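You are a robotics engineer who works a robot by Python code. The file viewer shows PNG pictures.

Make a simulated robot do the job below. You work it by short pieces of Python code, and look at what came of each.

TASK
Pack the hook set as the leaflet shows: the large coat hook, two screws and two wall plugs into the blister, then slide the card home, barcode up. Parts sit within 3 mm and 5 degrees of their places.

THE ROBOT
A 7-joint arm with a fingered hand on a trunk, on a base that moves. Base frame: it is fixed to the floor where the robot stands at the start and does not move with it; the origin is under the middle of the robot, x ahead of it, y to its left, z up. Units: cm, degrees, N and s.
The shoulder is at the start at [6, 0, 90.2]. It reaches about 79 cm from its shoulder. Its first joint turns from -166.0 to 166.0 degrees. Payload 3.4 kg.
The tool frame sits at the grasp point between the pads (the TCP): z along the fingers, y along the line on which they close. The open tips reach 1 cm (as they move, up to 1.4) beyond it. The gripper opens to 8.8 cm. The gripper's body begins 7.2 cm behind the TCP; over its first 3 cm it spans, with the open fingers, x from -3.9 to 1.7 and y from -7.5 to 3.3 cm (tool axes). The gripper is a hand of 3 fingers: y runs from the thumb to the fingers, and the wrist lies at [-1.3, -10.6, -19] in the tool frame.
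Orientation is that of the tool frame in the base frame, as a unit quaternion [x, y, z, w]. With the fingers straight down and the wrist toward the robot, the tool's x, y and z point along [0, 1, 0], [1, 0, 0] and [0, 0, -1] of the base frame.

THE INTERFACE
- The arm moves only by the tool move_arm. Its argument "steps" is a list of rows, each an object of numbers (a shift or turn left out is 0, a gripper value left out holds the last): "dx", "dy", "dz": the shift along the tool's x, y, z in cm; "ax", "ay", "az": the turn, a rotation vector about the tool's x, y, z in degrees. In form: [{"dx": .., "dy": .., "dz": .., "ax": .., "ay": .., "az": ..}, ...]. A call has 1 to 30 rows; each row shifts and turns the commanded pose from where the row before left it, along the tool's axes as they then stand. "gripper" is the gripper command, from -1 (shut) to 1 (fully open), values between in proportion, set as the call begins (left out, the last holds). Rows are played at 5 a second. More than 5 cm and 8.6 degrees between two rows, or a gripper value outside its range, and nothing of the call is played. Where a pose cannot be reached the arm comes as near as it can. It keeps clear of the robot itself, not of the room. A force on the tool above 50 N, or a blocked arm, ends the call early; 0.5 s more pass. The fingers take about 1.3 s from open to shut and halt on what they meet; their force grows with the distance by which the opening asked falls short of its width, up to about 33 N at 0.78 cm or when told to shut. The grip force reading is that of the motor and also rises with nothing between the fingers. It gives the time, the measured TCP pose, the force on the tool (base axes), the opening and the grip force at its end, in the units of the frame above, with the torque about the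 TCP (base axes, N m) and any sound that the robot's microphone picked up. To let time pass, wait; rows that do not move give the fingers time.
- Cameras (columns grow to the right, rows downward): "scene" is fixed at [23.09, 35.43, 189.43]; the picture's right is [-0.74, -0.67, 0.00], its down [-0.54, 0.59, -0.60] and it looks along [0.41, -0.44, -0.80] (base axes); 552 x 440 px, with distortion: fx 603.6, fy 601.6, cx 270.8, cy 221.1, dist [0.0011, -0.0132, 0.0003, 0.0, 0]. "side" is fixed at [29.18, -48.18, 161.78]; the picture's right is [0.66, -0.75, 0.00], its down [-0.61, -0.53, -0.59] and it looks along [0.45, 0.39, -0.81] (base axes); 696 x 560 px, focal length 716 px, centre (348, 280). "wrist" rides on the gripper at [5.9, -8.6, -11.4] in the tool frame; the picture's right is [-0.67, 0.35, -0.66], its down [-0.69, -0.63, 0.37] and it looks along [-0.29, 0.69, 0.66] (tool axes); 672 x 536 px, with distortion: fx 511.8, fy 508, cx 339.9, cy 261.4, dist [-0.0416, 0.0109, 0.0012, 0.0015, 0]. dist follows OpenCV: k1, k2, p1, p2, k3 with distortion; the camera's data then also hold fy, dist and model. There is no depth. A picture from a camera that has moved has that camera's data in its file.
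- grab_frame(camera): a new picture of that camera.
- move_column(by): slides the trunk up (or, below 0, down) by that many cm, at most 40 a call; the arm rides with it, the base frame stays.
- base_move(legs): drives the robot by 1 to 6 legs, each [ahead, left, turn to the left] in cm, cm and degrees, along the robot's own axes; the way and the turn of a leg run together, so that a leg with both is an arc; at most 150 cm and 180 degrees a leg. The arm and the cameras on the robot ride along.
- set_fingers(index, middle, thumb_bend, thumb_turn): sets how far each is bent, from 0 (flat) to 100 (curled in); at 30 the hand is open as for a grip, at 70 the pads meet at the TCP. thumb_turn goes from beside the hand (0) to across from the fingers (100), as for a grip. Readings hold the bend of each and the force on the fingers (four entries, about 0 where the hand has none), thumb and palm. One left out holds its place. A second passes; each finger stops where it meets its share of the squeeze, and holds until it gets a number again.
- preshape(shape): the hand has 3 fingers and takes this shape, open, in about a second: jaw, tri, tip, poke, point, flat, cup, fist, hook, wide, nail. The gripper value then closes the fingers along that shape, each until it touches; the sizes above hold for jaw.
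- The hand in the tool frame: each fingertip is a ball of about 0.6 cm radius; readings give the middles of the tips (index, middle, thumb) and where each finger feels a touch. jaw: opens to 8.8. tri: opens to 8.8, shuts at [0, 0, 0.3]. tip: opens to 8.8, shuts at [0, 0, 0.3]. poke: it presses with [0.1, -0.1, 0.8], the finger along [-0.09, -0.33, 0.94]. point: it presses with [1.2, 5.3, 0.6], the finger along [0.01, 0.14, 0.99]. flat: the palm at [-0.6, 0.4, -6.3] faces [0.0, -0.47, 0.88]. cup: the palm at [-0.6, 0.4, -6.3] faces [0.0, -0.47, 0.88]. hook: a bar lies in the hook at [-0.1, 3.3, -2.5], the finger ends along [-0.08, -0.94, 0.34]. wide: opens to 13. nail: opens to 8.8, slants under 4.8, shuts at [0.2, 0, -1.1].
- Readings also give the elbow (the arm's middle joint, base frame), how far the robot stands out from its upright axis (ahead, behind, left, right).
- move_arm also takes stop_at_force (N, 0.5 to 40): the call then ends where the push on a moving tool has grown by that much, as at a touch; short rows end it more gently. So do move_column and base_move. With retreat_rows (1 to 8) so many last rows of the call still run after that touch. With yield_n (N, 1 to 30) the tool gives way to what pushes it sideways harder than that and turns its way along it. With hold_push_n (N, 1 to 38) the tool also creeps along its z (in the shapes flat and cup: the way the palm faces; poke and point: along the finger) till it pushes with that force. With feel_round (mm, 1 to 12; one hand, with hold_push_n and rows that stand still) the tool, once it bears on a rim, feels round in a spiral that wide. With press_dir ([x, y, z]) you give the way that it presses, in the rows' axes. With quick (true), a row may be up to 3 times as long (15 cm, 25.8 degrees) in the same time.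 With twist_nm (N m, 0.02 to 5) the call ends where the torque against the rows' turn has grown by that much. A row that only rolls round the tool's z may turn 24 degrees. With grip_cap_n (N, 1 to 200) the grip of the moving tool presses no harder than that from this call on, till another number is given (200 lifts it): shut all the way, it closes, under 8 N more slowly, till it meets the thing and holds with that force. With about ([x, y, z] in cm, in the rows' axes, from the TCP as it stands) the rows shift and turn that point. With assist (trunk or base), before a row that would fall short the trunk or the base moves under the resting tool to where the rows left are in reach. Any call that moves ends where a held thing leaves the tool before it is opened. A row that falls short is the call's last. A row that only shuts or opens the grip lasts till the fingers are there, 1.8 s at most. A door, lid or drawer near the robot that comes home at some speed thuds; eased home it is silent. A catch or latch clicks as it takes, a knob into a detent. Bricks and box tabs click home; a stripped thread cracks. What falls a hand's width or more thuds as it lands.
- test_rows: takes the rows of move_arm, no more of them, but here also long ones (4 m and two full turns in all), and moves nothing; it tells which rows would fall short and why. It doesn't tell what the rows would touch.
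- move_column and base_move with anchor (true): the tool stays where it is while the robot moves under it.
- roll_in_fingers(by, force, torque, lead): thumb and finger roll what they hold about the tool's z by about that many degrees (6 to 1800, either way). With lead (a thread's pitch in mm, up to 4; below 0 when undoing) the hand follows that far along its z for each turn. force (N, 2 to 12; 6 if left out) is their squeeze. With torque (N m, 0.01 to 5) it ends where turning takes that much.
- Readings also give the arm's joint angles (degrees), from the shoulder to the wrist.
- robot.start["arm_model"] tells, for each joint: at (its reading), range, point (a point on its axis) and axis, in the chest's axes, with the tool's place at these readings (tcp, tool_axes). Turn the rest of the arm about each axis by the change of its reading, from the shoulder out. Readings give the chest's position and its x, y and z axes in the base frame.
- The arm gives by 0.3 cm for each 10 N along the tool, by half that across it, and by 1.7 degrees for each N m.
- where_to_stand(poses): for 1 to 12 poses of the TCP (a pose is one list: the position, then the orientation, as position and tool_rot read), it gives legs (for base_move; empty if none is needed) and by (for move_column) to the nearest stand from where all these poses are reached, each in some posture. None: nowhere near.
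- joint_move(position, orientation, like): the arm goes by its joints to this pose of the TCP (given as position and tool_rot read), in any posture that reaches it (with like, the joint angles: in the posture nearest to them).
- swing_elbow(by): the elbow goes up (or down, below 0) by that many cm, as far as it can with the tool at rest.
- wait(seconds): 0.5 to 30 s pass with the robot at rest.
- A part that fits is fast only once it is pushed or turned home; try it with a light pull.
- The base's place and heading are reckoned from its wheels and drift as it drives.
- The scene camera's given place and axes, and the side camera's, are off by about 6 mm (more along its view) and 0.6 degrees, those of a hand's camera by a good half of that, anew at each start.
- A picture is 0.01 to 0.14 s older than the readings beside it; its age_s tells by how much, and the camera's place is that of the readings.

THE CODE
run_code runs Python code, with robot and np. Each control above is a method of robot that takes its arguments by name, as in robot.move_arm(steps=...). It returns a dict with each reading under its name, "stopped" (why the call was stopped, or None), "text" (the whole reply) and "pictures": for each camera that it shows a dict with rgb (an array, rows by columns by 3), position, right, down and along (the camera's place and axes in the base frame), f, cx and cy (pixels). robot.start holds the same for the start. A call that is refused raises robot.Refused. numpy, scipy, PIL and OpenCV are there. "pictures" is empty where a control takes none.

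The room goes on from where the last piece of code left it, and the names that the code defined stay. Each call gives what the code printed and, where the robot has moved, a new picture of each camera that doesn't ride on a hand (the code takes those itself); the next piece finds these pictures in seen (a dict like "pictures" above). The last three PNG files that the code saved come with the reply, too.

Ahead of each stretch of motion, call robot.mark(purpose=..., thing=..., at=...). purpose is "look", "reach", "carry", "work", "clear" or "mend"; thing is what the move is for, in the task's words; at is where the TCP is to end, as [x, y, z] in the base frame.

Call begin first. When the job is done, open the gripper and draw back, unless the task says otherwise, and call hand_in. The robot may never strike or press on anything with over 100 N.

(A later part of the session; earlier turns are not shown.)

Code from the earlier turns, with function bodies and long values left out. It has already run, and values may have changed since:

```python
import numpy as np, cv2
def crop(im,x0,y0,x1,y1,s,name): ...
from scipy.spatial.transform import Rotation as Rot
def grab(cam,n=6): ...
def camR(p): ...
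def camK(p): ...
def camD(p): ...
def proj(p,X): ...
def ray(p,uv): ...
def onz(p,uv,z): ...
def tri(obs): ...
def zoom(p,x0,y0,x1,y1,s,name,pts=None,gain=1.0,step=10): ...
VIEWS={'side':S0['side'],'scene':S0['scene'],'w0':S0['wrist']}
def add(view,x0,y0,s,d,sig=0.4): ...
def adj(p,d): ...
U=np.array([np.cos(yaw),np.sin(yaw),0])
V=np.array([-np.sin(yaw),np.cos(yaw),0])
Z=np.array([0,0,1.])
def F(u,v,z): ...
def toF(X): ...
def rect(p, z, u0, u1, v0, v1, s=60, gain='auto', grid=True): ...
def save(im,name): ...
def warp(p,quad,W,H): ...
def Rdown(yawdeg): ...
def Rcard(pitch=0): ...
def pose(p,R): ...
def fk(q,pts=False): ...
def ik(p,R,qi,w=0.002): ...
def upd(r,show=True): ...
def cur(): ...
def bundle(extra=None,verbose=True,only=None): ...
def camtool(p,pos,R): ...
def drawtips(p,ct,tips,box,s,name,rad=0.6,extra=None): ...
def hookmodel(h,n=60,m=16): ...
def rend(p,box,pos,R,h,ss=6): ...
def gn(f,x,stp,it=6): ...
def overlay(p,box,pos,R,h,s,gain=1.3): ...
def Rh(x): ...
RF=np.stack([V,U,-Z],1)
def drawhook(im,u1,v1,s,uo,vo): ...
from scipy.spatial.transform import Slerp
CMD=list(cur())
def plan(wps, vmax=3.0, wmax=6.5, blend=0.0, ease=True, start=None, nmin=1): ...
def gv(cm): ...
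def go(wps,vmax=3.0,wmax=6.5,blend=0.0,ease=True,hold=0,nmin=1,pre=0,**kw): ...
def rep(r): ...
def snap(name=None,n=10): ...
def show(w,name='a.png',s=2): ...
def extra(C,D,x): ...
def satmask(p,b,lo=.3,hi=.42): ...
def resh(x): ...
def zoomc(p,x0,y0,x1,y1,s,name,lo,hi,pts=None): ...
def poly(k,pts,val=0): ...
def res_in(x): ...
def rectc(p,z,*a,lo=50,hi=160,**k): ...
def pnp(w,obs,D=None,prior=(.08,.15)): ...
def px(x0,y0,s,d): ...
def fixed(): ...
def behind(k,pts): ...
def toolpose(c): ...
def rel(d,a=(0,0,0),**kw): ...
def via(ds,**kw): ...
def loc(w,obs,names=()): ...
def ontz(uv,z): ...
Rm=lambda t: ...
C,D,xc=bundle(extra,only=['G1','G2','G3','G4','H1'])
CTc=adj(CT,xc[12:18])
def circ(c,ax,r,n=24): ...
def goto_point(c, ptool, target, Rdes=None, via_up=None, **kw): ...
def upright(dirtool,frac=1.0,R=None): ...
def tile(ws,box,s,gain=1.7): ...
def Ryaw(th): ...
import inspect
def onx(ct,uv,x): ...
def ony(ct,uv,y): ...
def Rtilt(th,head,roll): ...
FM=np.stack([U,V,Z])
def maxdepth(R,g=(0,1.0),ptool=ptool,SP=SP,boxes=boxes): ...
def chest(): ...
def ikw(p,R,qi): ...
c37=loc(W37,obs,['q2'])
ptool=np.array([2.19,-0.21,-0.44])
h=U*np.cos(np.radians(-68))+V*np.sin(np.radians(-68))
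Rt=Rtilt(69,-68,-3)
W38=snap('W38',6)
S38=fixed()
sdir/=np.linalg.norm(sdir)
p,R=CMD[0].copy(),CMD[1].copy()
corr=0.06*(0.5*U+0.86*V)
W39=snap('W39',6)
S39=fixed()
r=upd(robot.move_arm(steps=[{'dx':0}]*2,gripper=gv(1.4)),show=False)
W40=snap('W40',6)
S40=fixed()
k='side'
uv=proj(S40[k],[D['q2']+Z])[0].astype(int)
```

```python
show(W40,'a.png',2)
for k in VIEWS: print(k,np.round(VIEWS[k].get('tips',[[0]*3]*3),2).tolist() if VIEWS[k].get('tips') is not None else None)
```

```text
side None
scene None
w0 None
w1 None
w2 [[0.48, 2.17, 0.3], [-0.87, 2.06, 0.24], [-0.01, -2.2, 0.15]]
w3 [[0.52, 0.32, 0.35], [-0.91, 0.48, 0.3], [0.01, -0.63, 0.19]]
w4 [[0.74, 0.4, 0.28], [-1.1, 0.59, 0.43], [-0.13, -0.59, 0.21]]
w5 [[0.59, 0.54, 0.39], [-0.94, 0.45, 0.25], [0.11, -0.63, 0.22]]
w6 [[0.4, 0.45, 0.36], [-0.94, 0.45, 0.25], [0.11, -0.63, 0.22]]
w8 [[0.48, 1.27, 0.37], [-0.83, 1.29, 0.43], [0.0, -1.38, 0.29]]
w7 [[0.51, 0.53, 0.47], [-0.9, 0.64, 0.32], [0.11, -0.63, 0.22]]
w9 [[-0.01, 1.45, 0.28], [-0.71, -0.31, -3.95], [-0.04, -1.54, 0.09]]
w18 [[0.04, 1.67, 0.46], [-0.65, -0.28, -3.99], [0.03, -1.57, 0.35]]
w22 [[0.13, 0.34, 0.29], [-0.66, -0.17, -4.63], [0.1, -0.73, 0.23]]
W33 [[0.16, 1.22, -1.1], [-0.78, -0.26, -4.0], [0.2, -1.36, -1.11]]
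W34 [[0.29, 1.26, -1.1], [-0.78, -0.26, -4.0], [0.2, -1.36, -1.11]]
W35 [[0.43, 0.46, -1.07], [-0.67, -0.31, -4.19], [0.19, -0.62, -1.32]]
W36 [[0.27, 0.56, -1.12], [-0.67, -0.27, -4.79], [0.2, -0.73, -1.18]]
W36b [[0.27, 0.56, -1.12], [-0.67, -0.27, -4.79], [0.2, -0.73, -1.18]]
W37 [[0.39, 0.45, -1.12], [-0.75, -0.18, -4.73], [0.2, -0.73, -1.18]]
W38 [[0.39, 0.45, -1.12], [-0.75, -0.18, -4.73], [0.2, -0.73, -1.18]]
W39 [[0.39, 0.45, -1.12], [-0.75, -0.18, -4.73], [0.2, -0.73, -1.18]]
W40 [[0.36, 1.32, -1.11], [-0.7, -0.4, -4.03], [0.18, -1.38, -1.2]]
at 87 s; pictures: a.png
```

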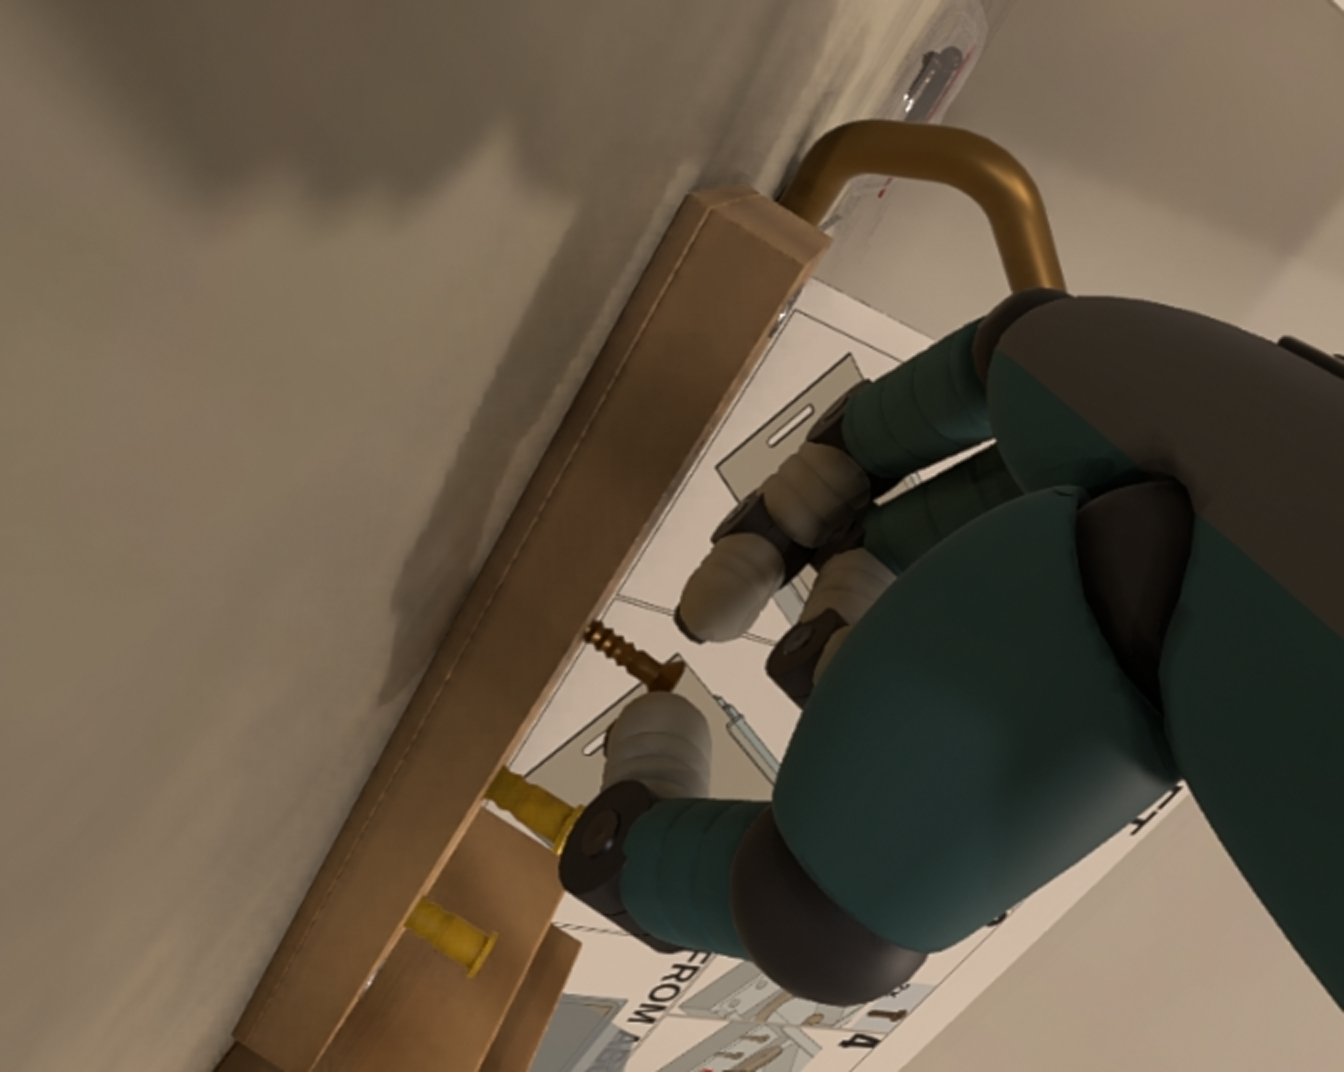

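```python
save(np.vstack([tile([VIEWS['w8'],VIEWS['w6']],(220,200,440,420),3,gain=1.4),tile([VIEWS['w22'],VIEWS['w18']],(220,200,440,420),3,gain=1.4)]),'a.png')
obs=px(0,0,2,dict(hA=(782,318),hfl=(832,239),hnl=(813,259),hB=(371,977)))
obs.update(px(220,230,6,dict(q2=(452,505))))
c40=loc(W40,obs)
X,e=tri([(c40,px(220,230,6,dict(a=(703,668)))['a']),(S40['side'],(347.2,237.9))]); print(toF(X).round(2),e)
Hd=X
```

```text
pnp [-0.04  0.12  0.   -0.25 -0.1  -0.33] [ 2.7 -3.9  0.3 -0.1 -4.1  3.5 -0.  -0.2 -0.2  0.3]
vision tool [ 3.7  16.66 82.88] [-10.63 -68.4  -21.14] read [ 3.68 16.76 82.71]
[ 3.37 17.3  82.98] [array([-1.5,  0.5]), array([-0.1, -0.3])]
at 87 s; pictures: a.png
```

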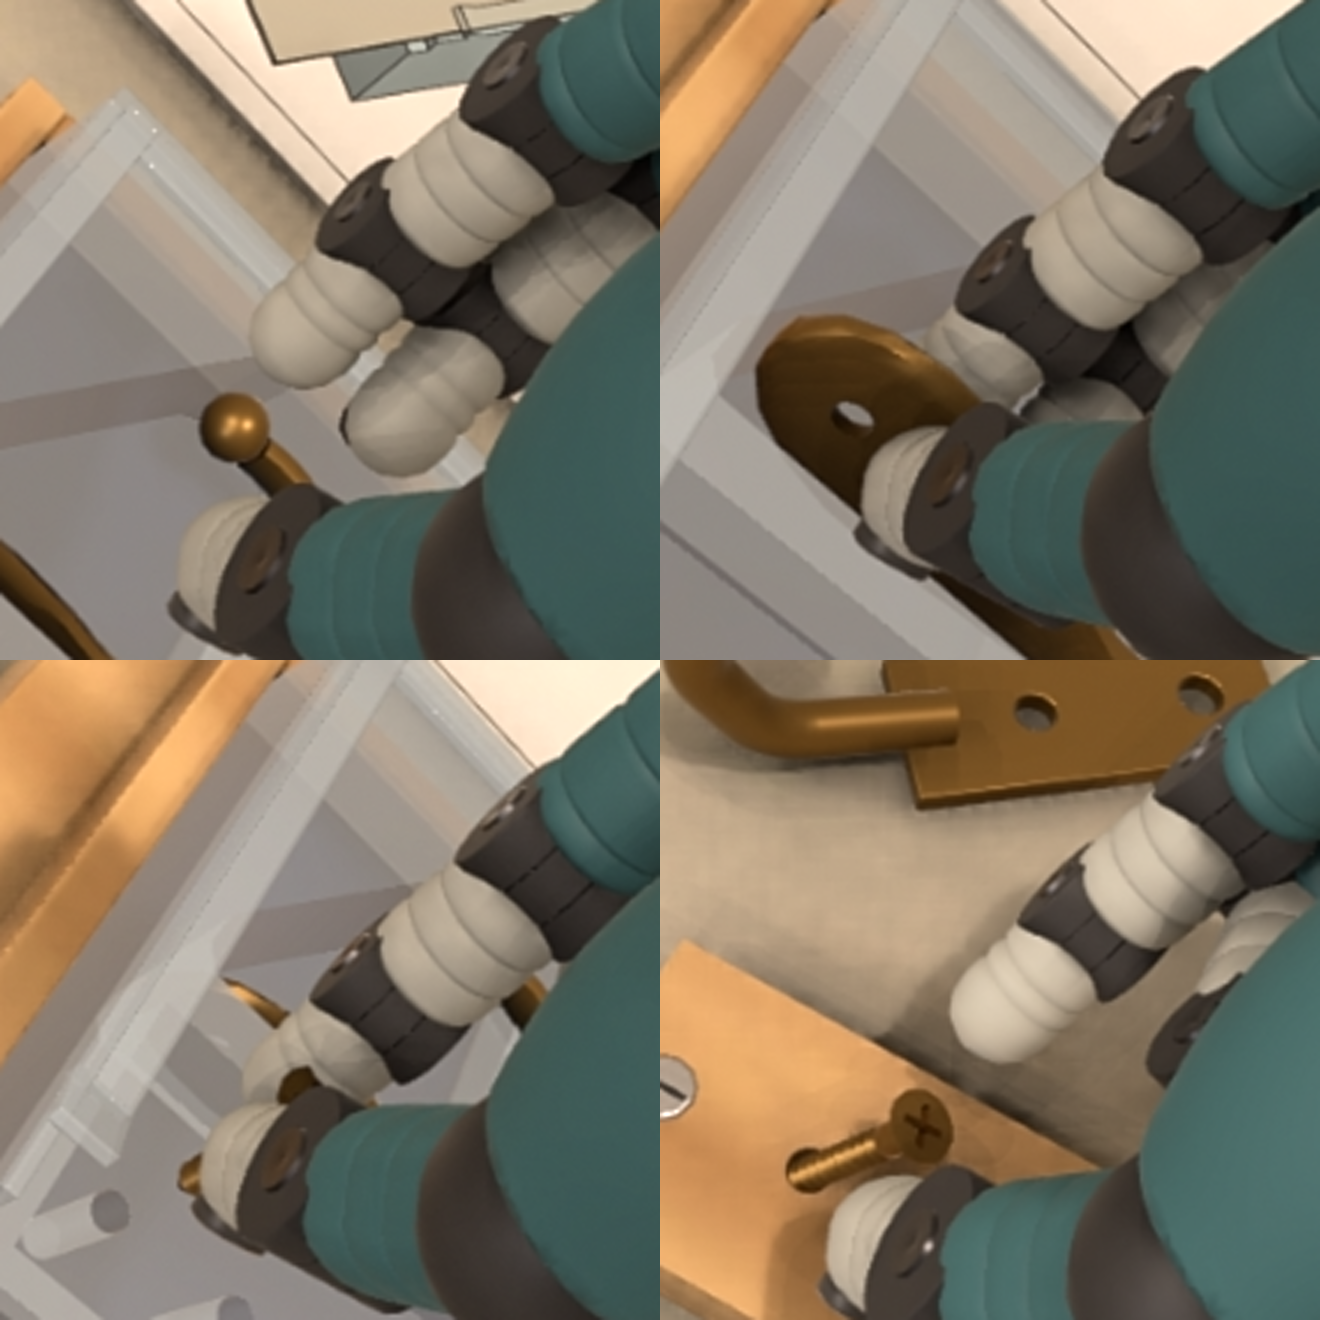

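```python
CMD[:]=cur(); p,R=CMD[0].copy(),CMD[1].copy()
tgt=F(3.3,17.45,85.6)
robot.mark(purpose='reach',thing='second screw',at=[float(x) for x in F(3.3,17.45,82.7).round(2)])
sl=Slerp([0,1],Rot.from_matrix([R,RF]))
r=go([(p+Z*1.1-R[:,2]*0.5,sl(0.06).as_matrix()),(tgt*0.6+p*0.4+Z*0.6,sl(0.5).as_matrix()),(tgt,RF)],vmax=1.2,wmax=8.0,blend=1.0)
r=upd(robot.preshape(shape='tri'),show=False); rep(r)
W41=snap('W41',8); show(W41,'a.png',2)
```

```text
stopped None t 89.7 pos [77.36 -4.02 85.53] F [ 3.38 17.53 85.53] err [ 0.09  0.07 -0.07] [-0.17 -0.15  0.15]
{'wrist_force': [-0.4, 0.3, -1.1], 'torque': [0.04, 0.02, 0.01], 'finger_gap': 1.47, 'grasp_force': 0.0, 'shape': 'nail', 'bend': [73.0, 93.0, 50.0, 100.0], 'finger forces': [0.0, 0.0, 0.0, 0.1, 0.1, 0.0], 'fingertips': [[0.36, 1.32, -1.11], [-0.7, -0.4, -4.03], [0.18, -1.38, -1.2]], 'joint angles': [1.2, 33.5, -5.8, 73.1, 4.5, 36.4, -2.1], 'elbow': [35.85, -0.7, 109.82], "joints allow a turn about the tool's z of": [70.0, -60.0], 'chest position': [12.77, 0.02, 90.27]}
stopped None t 90.6 pos [77.37 -4.04 85.56] F [ 3.39 17.51 85.56] err [ 0.1   0.05 -0.04] [-0.17 -0.15  0.15]
{'wrist_force': [-0.2, -0.6, -0.4], 'torque': [0.01, -0.03, -0.02], 'finger_gap': 7.91, 'grasp_force': 0.2, 'shape': 'tri', 'bend': [31.0, 36.0, 35.0, 97.0], 'finger forces': [0.1, 0.0, 0.0, 0.0, 0.1, 0.0], 'fingertips': [[0.52, 4.82, 0.35], [-0.79, 4.43, 0.38], [0.19, -4.9, 0.15]], 'joint angles': [1.2, 33.5, -5.8, 73.1, 4.5, 36.4, -2.1], 'elbow': [35.85, -0.7, 109.82], 'chest position': [12.76, 0.03, 90.27]}
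at 92 s; pictures: scene, side, a.png
```

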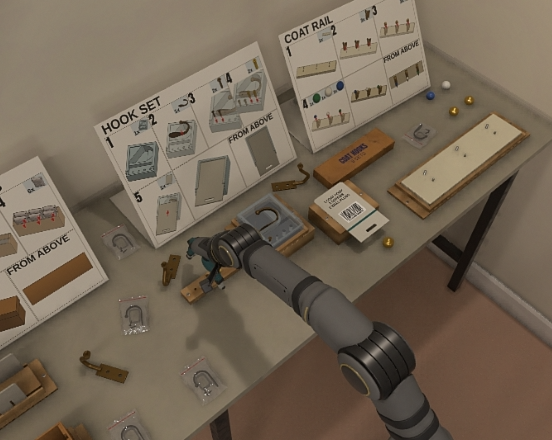

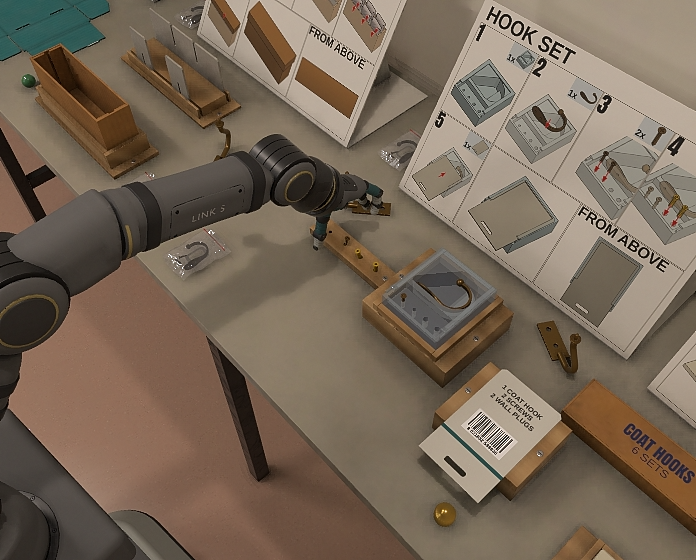

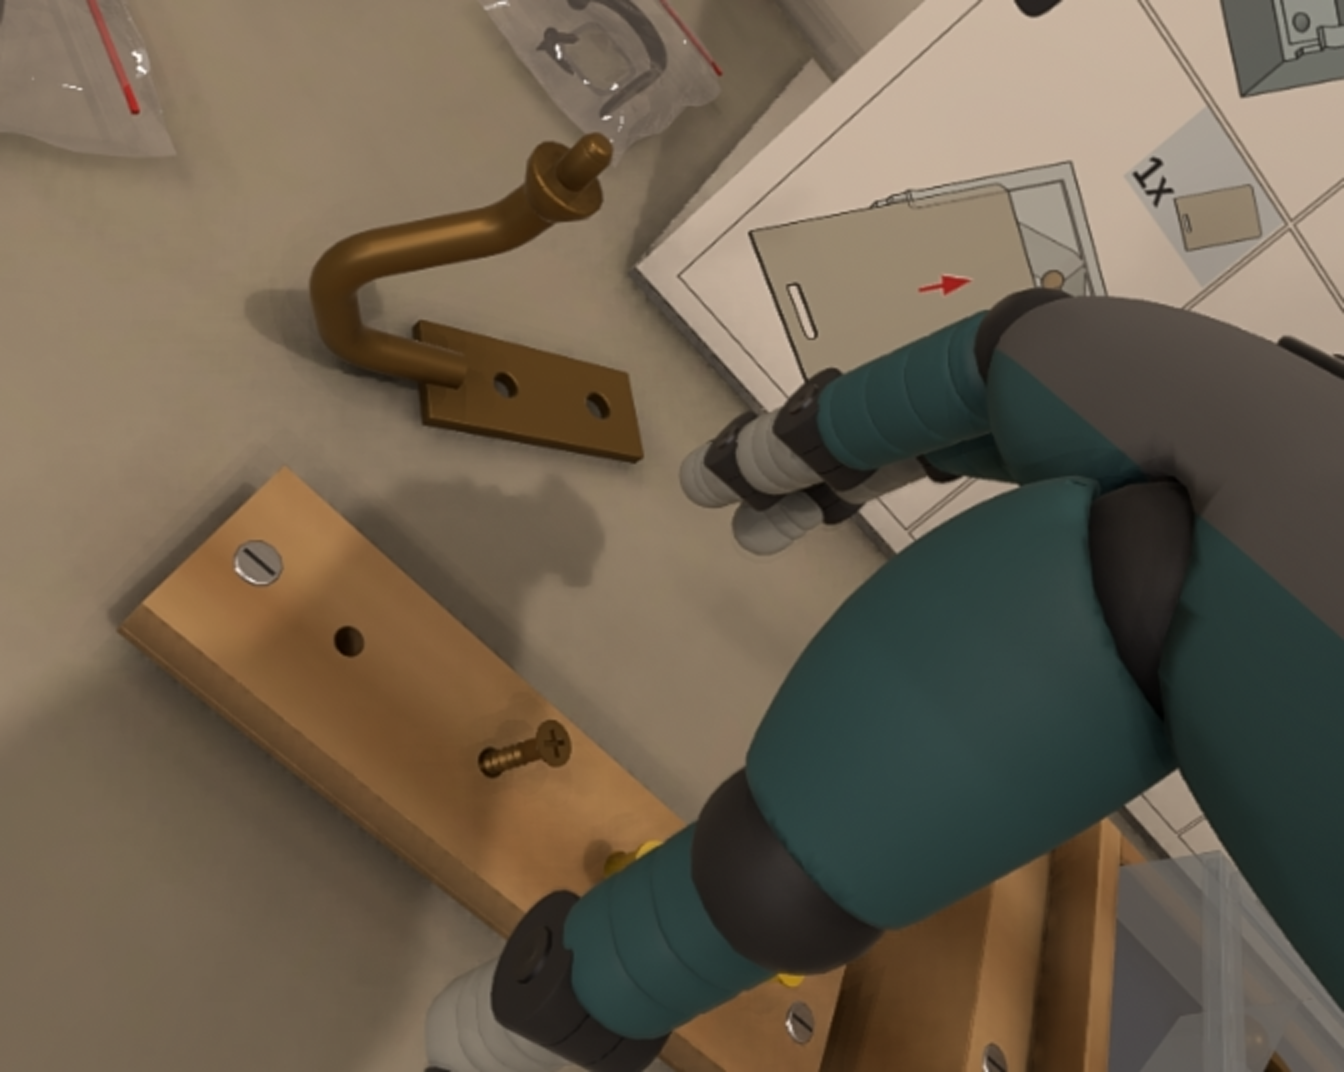

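```python
obs=px(0,0,2,dict(hA=(258,563),hfl=(285,467),hnl=(143,603),q1=(349,641),hB=(800,1023),q2=(493,761)))
c41=loc(W41,obs)
S41=fixed()
uh=px(0,0,2,dict(a=(553,744)))['a']
X,e=tri([(c41,uh),(c40,px(220,230,6,dict(a=(703,668)))['a']),(S40['side'],(347.2,237.9))]); print(toF(X).round(2),e)
X2,e=tri([(c41,uh),(S40['side'],(347.2,237.9))]); print(toF(X2).round(2),e)
print(toF(onz(c41,uh,82.98)).round(2))
Hd=X
r=goto_point(c41,np.array([-0.08,-0.05,0]),Hd*0.6+0.4*(D['q2']+Z*1.36)+Z*1.2,RF,vmax=0.3,gripper=gv(1.7),hold=2)
W42=snap('W42',8); show(W42,'a.png',2); zoom(W42,220,240,400,400,6,'b.png',gain=1.4)
```

```text
pnp [-0.01 -0.02  0.03 -0.27  0.06 -0.05] [ 0.5 -0.3  0.3 -0.4 -0.3  0.2  0.1  0.4 -0.  -0.6 -0.5  1.2]
vision tool [ 3.23 17.42 85.62] [-0.35  0.02 -0.27] read [ 3.39 17.51 85.56]
[ 3.33 17.31 82.97] [array([ 0.7, -1.2]), array([-2. ,  0.8]), array([-0.2, -0.2])]
[ 3.34 17.28 82.92] [array([ 0.4, -0.6]), array([-0.1,  0.1])]
[ 3.28 17.31 82.98]
shift [0.06 0.04 1.45] turn [ 0.3 -0.   0.3]
stopped None t 98.9 pos [77.41 -4.07 84.25] F [ 3.44 17.48 84.25] err [-0.01 -0.08  0.14] [ 0.32 -0.04 -0.14]
{'wrist_force': [0.1, -0.8, 0.5], 'mean force': [0.16, 0.27, -0.04], 'torque': [0.01, 0.02, 0.03], 'finger_gap': 1.81, 'grasp_force': 0.1, 'shape': 'tri', 'bend': [63.0, 63.0, 62.0, 100.0], 'finger forces': [0.0, 0.1, 0.2, 0.0, 0.0, 0.1], 'fingertips': [[0.69, 1.4, 0.22], [-0.69, 1.4, 0.34], [-0.05, -1.42, 0.31]], 'joint angles': [1.1, 34.6, -5.9, 73.8, 4.6, 34.9, -1.6], 'elbow': [36.43, -0.75, 109.66], "joints allow a turn about the tool's z of": [70.0, -60.0], 'chest position': [12.77, 0.03, 90.27]}
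at 99 s; pictures: scene, side, a.png, b.png
```

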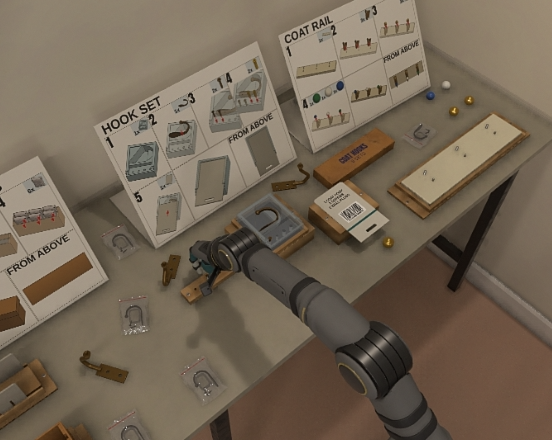

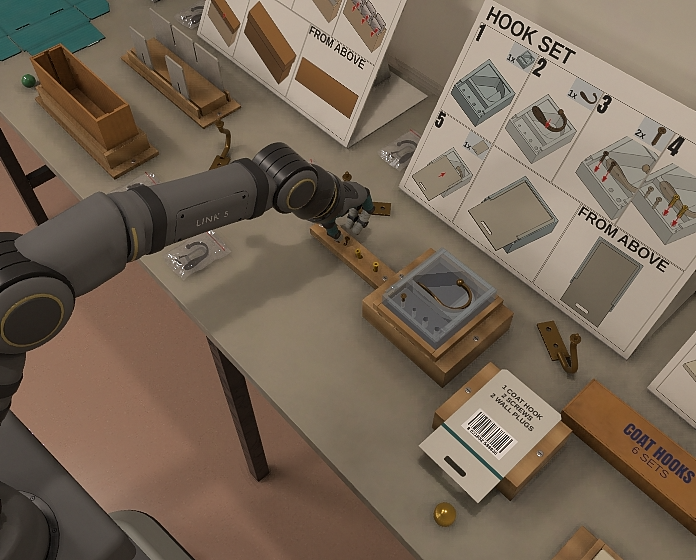

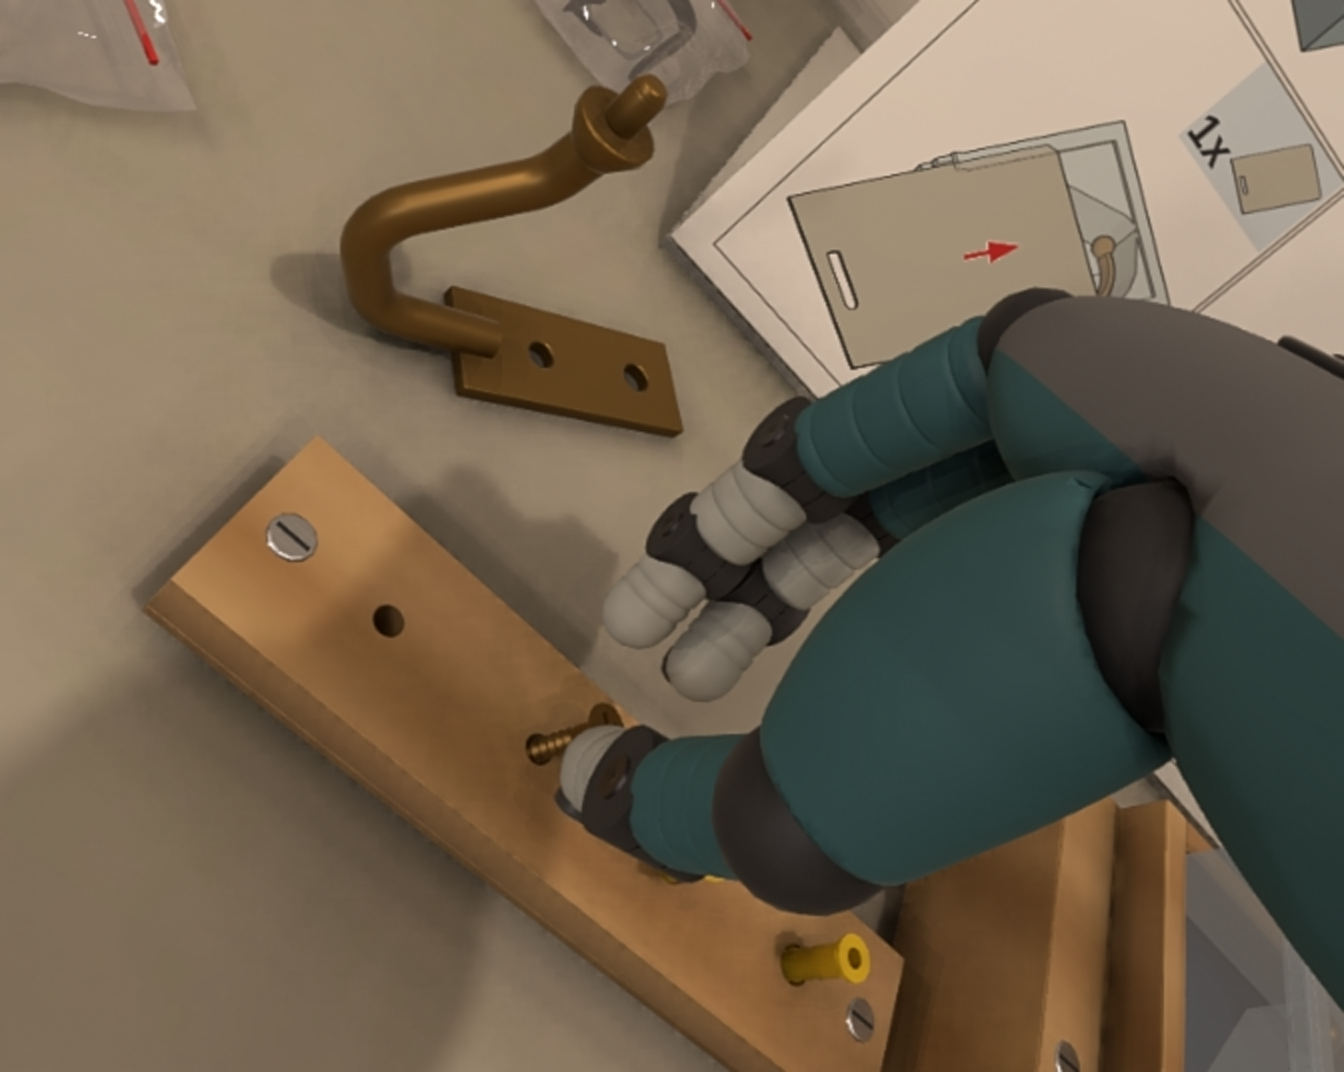

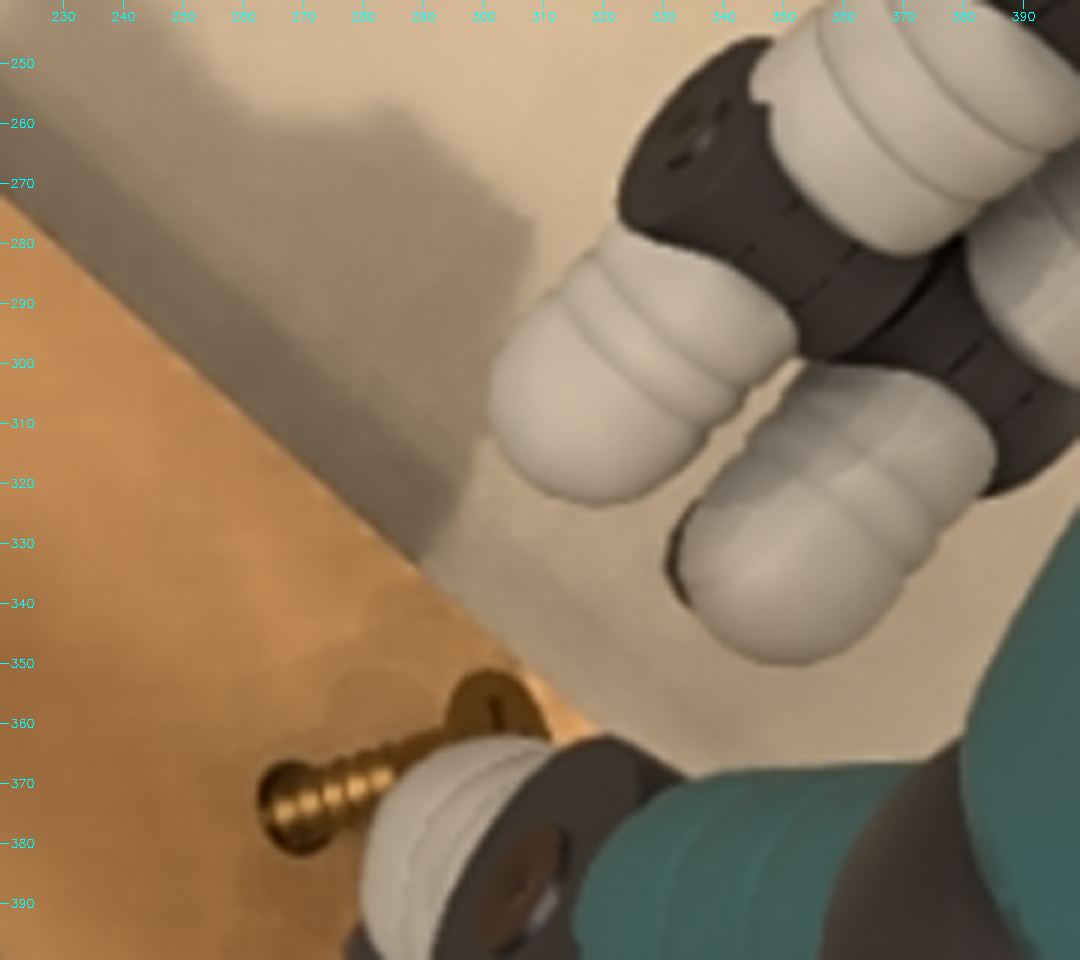

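```python
obs=px(0,0,2,dict(hA=(291,537),hfl=(318,436),hnl=(171,578),q1=(388,621),hB=(860,1019),p2=(854,958)))
obs.update(px(220,240,6,dict(q2=(302,808))))
c42=loc(W42,obs,['q2'])
pv,Rv=c42['tool']
uh2=px(220,240,6,dict(a=(498,724)))['a']
X,e=tri([(c42,uh2),(c41,uh),(c40,px(220,230,6,dict(a=(703,668)))['a']),(S40['side'],(347.2,237.9))]); print(toF(X).round(2),e,(Rv.T@(X-pv)).round(2))
print(toF(onz(c42,uh2,82.96)).round(2))
Hd=X
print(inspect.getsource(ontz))
for k,uv in px(220,240,6,dict(i=(598,398),m=(786,552))).items(): print(k,ontz(CTc,uv,0.3).round(2) if True else None)
```

```text
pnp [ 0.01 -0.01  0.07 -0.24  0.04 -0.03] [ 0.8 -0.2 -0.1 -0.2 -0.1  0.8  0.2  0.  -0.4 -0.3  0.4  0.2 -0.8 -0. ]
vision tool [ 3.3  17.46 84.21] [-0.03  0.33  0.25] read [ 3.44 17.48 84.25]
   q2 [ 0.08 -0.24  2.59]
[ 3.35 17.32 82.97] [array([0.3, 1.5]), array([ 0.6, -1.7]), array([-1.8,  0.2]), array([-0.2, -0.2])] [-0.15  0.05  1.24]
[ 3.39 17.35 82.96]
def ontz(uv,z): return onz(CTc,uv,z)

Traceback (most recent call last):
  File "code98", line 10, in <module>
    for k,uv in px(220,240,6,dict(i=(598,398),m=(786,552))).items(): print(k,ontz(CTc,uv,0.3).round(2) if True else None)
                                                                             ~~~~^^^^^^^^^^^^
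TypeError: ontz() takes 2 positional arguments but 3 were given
at 99 s; pictures: none, as the robot has not moved
```

```python
for k,uv in px(220,240,6,dict(i=(598,398),m=(786,552))).items(): print(k,ontz(uv,0.2).round(2),ontz(uv,0.3).round(2),ontz(uv,0.4).round(2))
drawtips(W42,CTc,W42['tips'],(260,260,400,420),6,'a.png')
```

```text
i [0.72 1.26 0.2 ] [0.68 1.35 0.3 ] [0.63 1.44 0.4 ]
m [-0.65  1.38  0.2 ] [-0.71  1.47  0.3 ] [-0.77  1.56  0.4 ]
at 99 s; pictures: a.png
```

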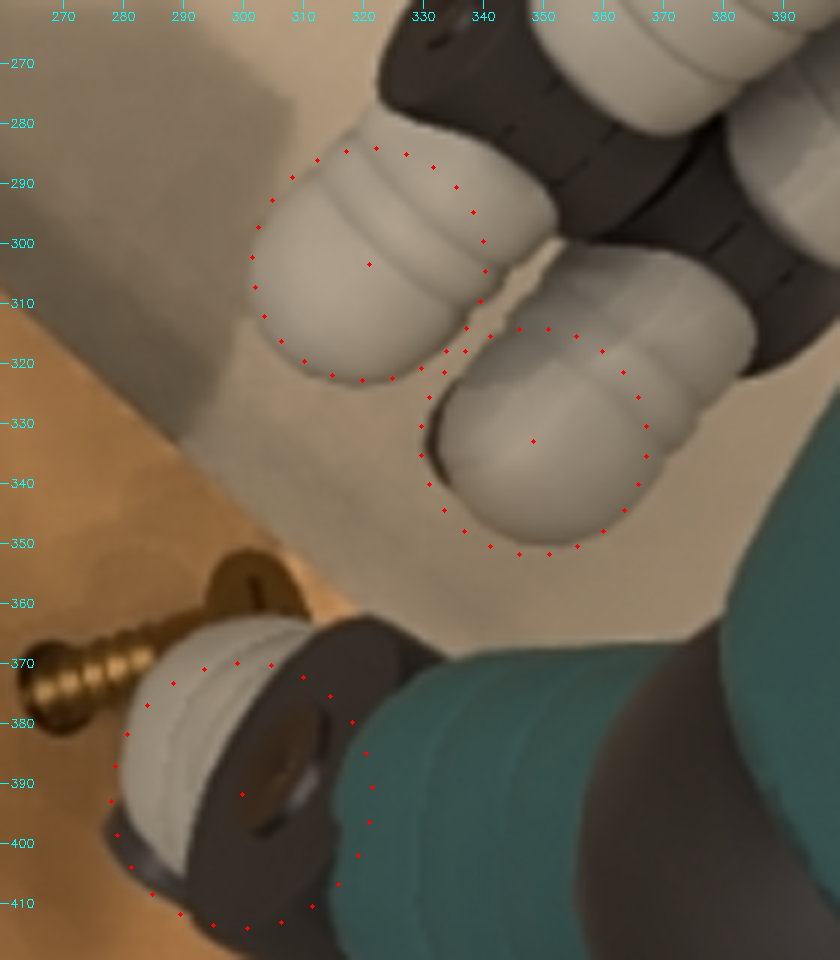

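```python
p,R=CMD[0].copy(),CMD[1].copy()
r=go([(p+R@np.array([-0.02,-0.22,1.5]),R)],vmax=0.5,stop_at_force=3)
r=upd(robot.move_arm(steps=[{'dx':0}]*2,gripper=-1,grip_cap_n=3),show=False); rep(r)
W43=snap('W43',4); show(W43,'a.png',2); zoom(W43,240,260,400,400,6,'b.png',gain=1.5)
```

```text
stopped None t 100.3 pos [77.28 -4.07 82.51] F [ 3.31 17.47 82.51] err [ 0.09 -0.08 -0.1 ] [ 0.32 -0.2  -0.13]
{'wrist_force': [-0.1, -0.3, 0.9], 'torque': [0.0, 0.0, -0.02], 'finger_gap': 1.64, 'grasp_force': 0.1, 'shape': 'tri', 'bend': [63.0, 62.0, 63.0, 100.0], 'finger forces': [0.0, 0.0, 0.0, 0.0, 0.0, 0.1], 'fingertips': [[0.69, 1.4, 0.22], [-0.66, 1.49, 0.27], [-0.03, -1.5, 0.28]], 'joint angles': [1.3, 35.0, -5.6, 76.2, 4.8, 32.2, -1.9], 'elbow': [36.7, -0.56, 109.54], "joints allow a turn about the tool's z of": [70.0, -60.0], 'chest position': [12.77, 0.03, 90.27]}
stopped None t 101.7 pos [77.24 -4.06 82.52] F [ 3.27 17.47 82.52] err [ 0.05 -0.07 -0.09] [ 0.32 -0.04 -0.14]
{'wrist_force': [-0.6, 0.8, 0.6], 'mean force': [-0.31, -0.15, -0.04], 'torque': [0.01, -0.02, 0.0], 'finger_gap': 0.0, 'grasp_force': 3.2, 'shape': 'tri', 'bend': [71.0, 71.0, 70.0, 100.0], 'finger forces': [0.8, 1.3, 0.0, 0.0, 2.8, 0.0], 'fingertips': [[0.75, 0.22, 0.24], [-0.78, 0.36, 0.33], [0.04, -0.44, 0.23]], 'touch': [[0.29, 0.52, -0.23], [-0.4, 0.51, -0.24], [0.01, 0.07, 0.34]], 'joint angles': [1.3, 34.9, -5.6, 76.2, 4.8, 32.2, -1.9], 'elbow': [36.7, -0.56, 109.54], "joints allow a turn about the tool's z of": [70.0, -60.0], 'chest position': [12.75, 0.03, 90.27]}
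at 102 s; pictures: scene, side, a.png, b.png
```

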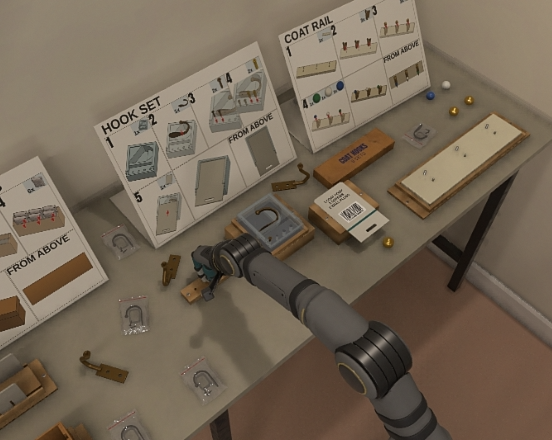

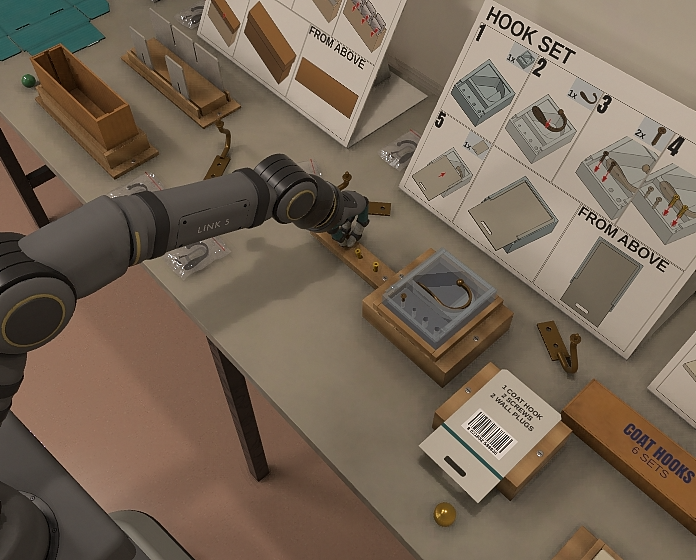

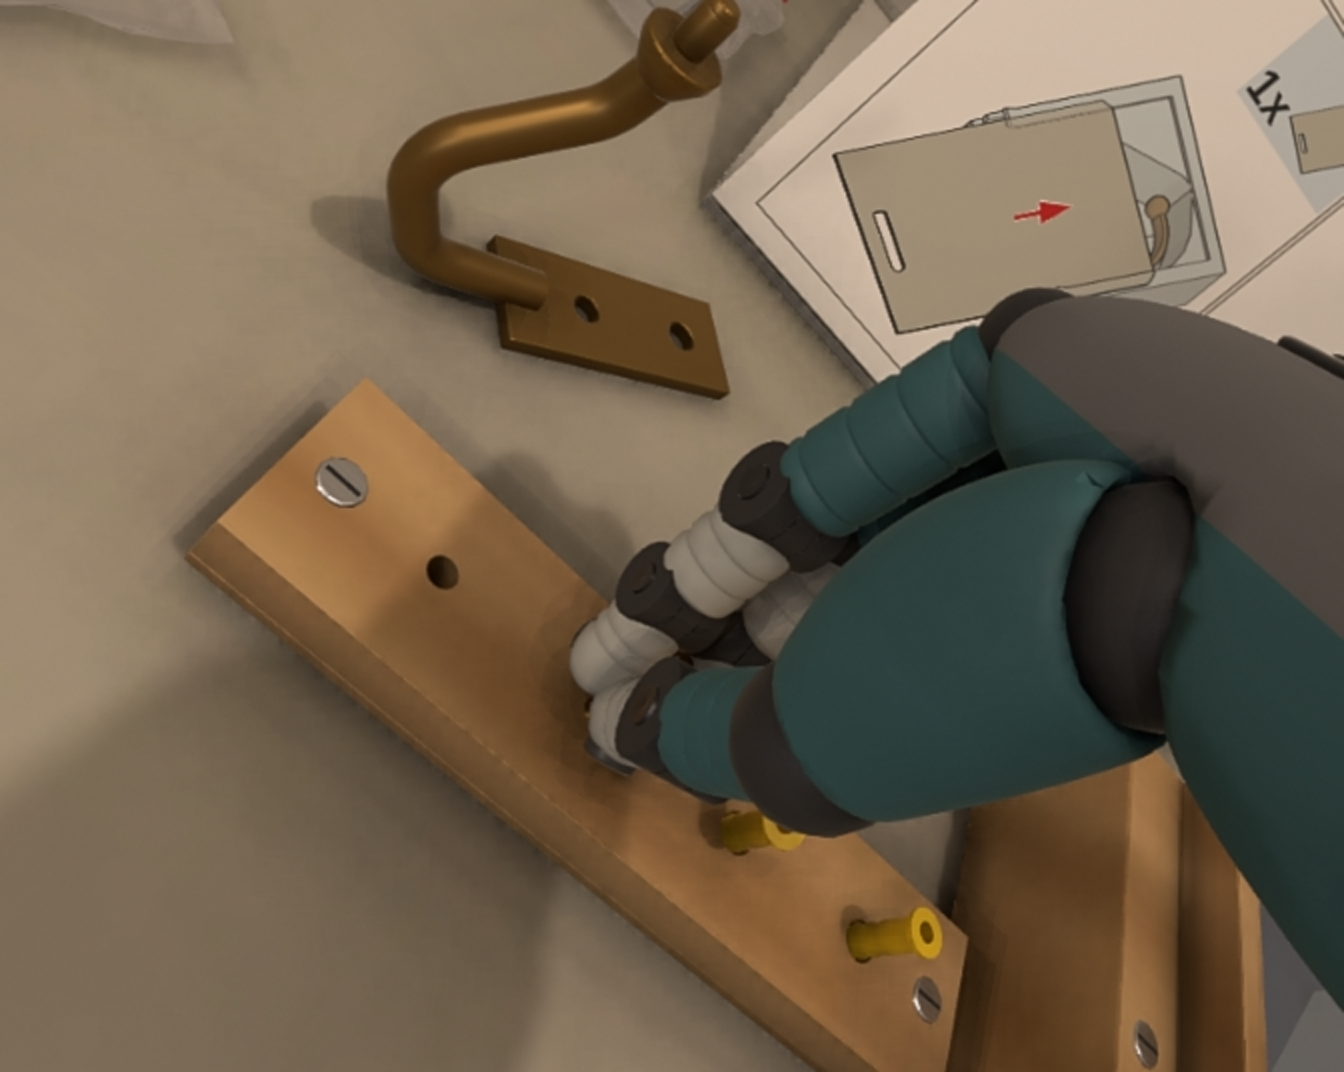

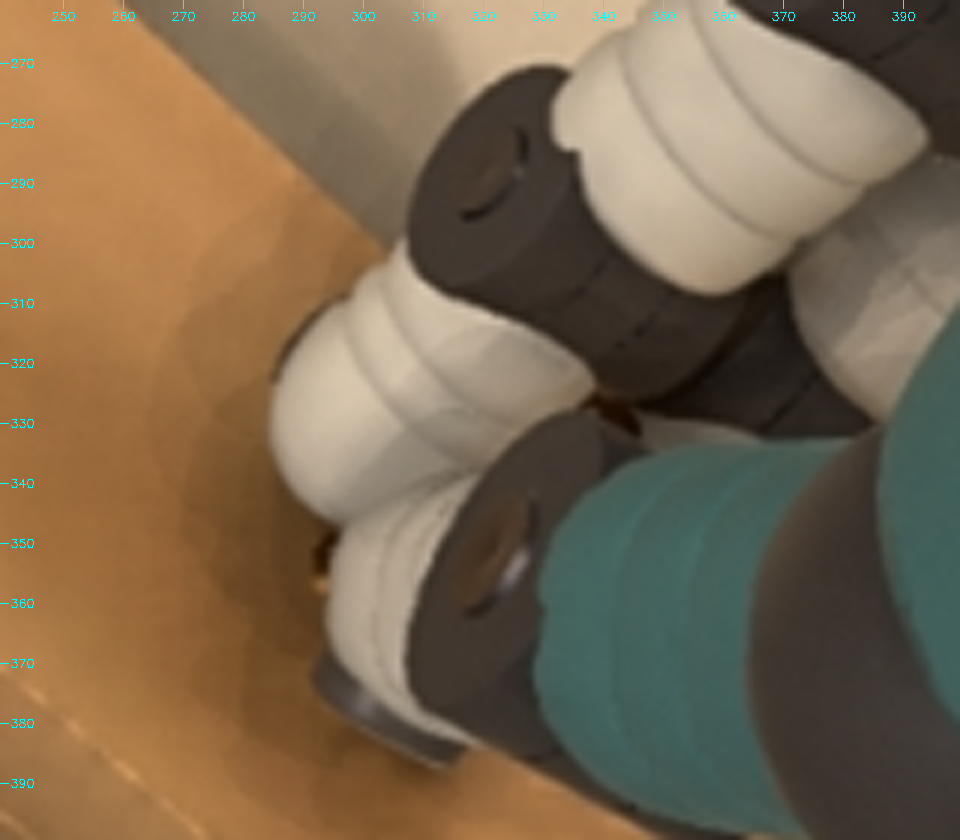

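```python
o=px(240,260,6,dict(ball=(385,420),dip=(555,255),pin=(497,172),hd=(615,412),sh=(320,570),tpin=(503,555)))
for k in o: print(k,[onx(CTc,o[k],x).round(2) for x in(0,0.35,0.72,1.0,1.35)])
obs=px(0,0,2,dict(hA=(341,481),hfl=(366,379),hnl=(219,521),q1=(442,571),hB=(927,999),p2=(926,933)))
c43=loc(W43,obs,['q2'])
S43=fixed()
for k in S43:
    uv=proj(S43[k],[D['q2']+Z])[0].astype(int)
    zoom(S43[k],uv[0]-20,uv[1]-22,uv[0]+20,uv[1]+18,22,k+'.png',gain=1.7,pts=proj(S43[k],[D['q2'],D['q2']+Z*1.3]),step=5)
W43b=snap(None,8)
drawtips(W43b,CTc,W43['tips'],(260,260,400,420),6,'a.png',extra=proj(c43,[D['q2']]))
```

```text
ball [array([0.  , 1.6 , 2.03]), array([0.35, 0.98, 1.23]), array([0.72, 0.32, 0.38]), array([ 1.  , -0.17, -0.26]), array([ 1.35, -0.79, -1.07])]
dip [array([0.  , 2.51, 1.03]), array([0.35, 1.83, 0.29]), array([ 0.72,  1.11, -0.49]), array([ 1.  ,  0.57, -1.09]), array([ 1.35, -0.1 , -1.83])]
pin [array([0.  , 3.87, 2.34]), array([0.35, 3.11, 1.52]), array([0.72, 2.3 , 0.65]), array([ 1.  ,  1.7 , -0.01]), array([ 1.35,  0.94, -0.83])]
hd [array([ 0.  ,  0.71, -0.41]), array([ 0.35,  0.14, -1.07]), array([ 0.72, -0.46, -1.76]), array([ 1.  , -0.91, -2.28]), array([ 1.35, -1.48, -2.93])]
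sh [array([0.  , 0.41, 1.84]), array([ 0.35, -0.13,  1.05]), array([ 0.72, -0.71,  0.21]), array([ 1.  , -1.15, -0.42]), array([ 1.35, -1.7 , -1.21])]
tpin [array([ 0.  , -0.09, -0.  ]), array([ 0.35, -0.61, -0.68]), array([ 0.72, -1.16, -1.4 ]), array([ 1.  , -1.57, -1.94]), array([ 1.35, -2.09, -2.62])]
pnp [-0.03  0.06 -0.09 -0.22  0.16  0.03] [ 0.6  0.   0.  -0.7 -1.2  0.1  0.   0.7 -0.8 -0.5  0.4  0.1]
vision tool [ 3.06 17.38 82.68] [0.14 0.3  0.26] read [ 3.27 17.47 82.52]
   q2 [0.17 0.   1.06]
at 102 s; pictures: side.png, scene.png, a.png
```

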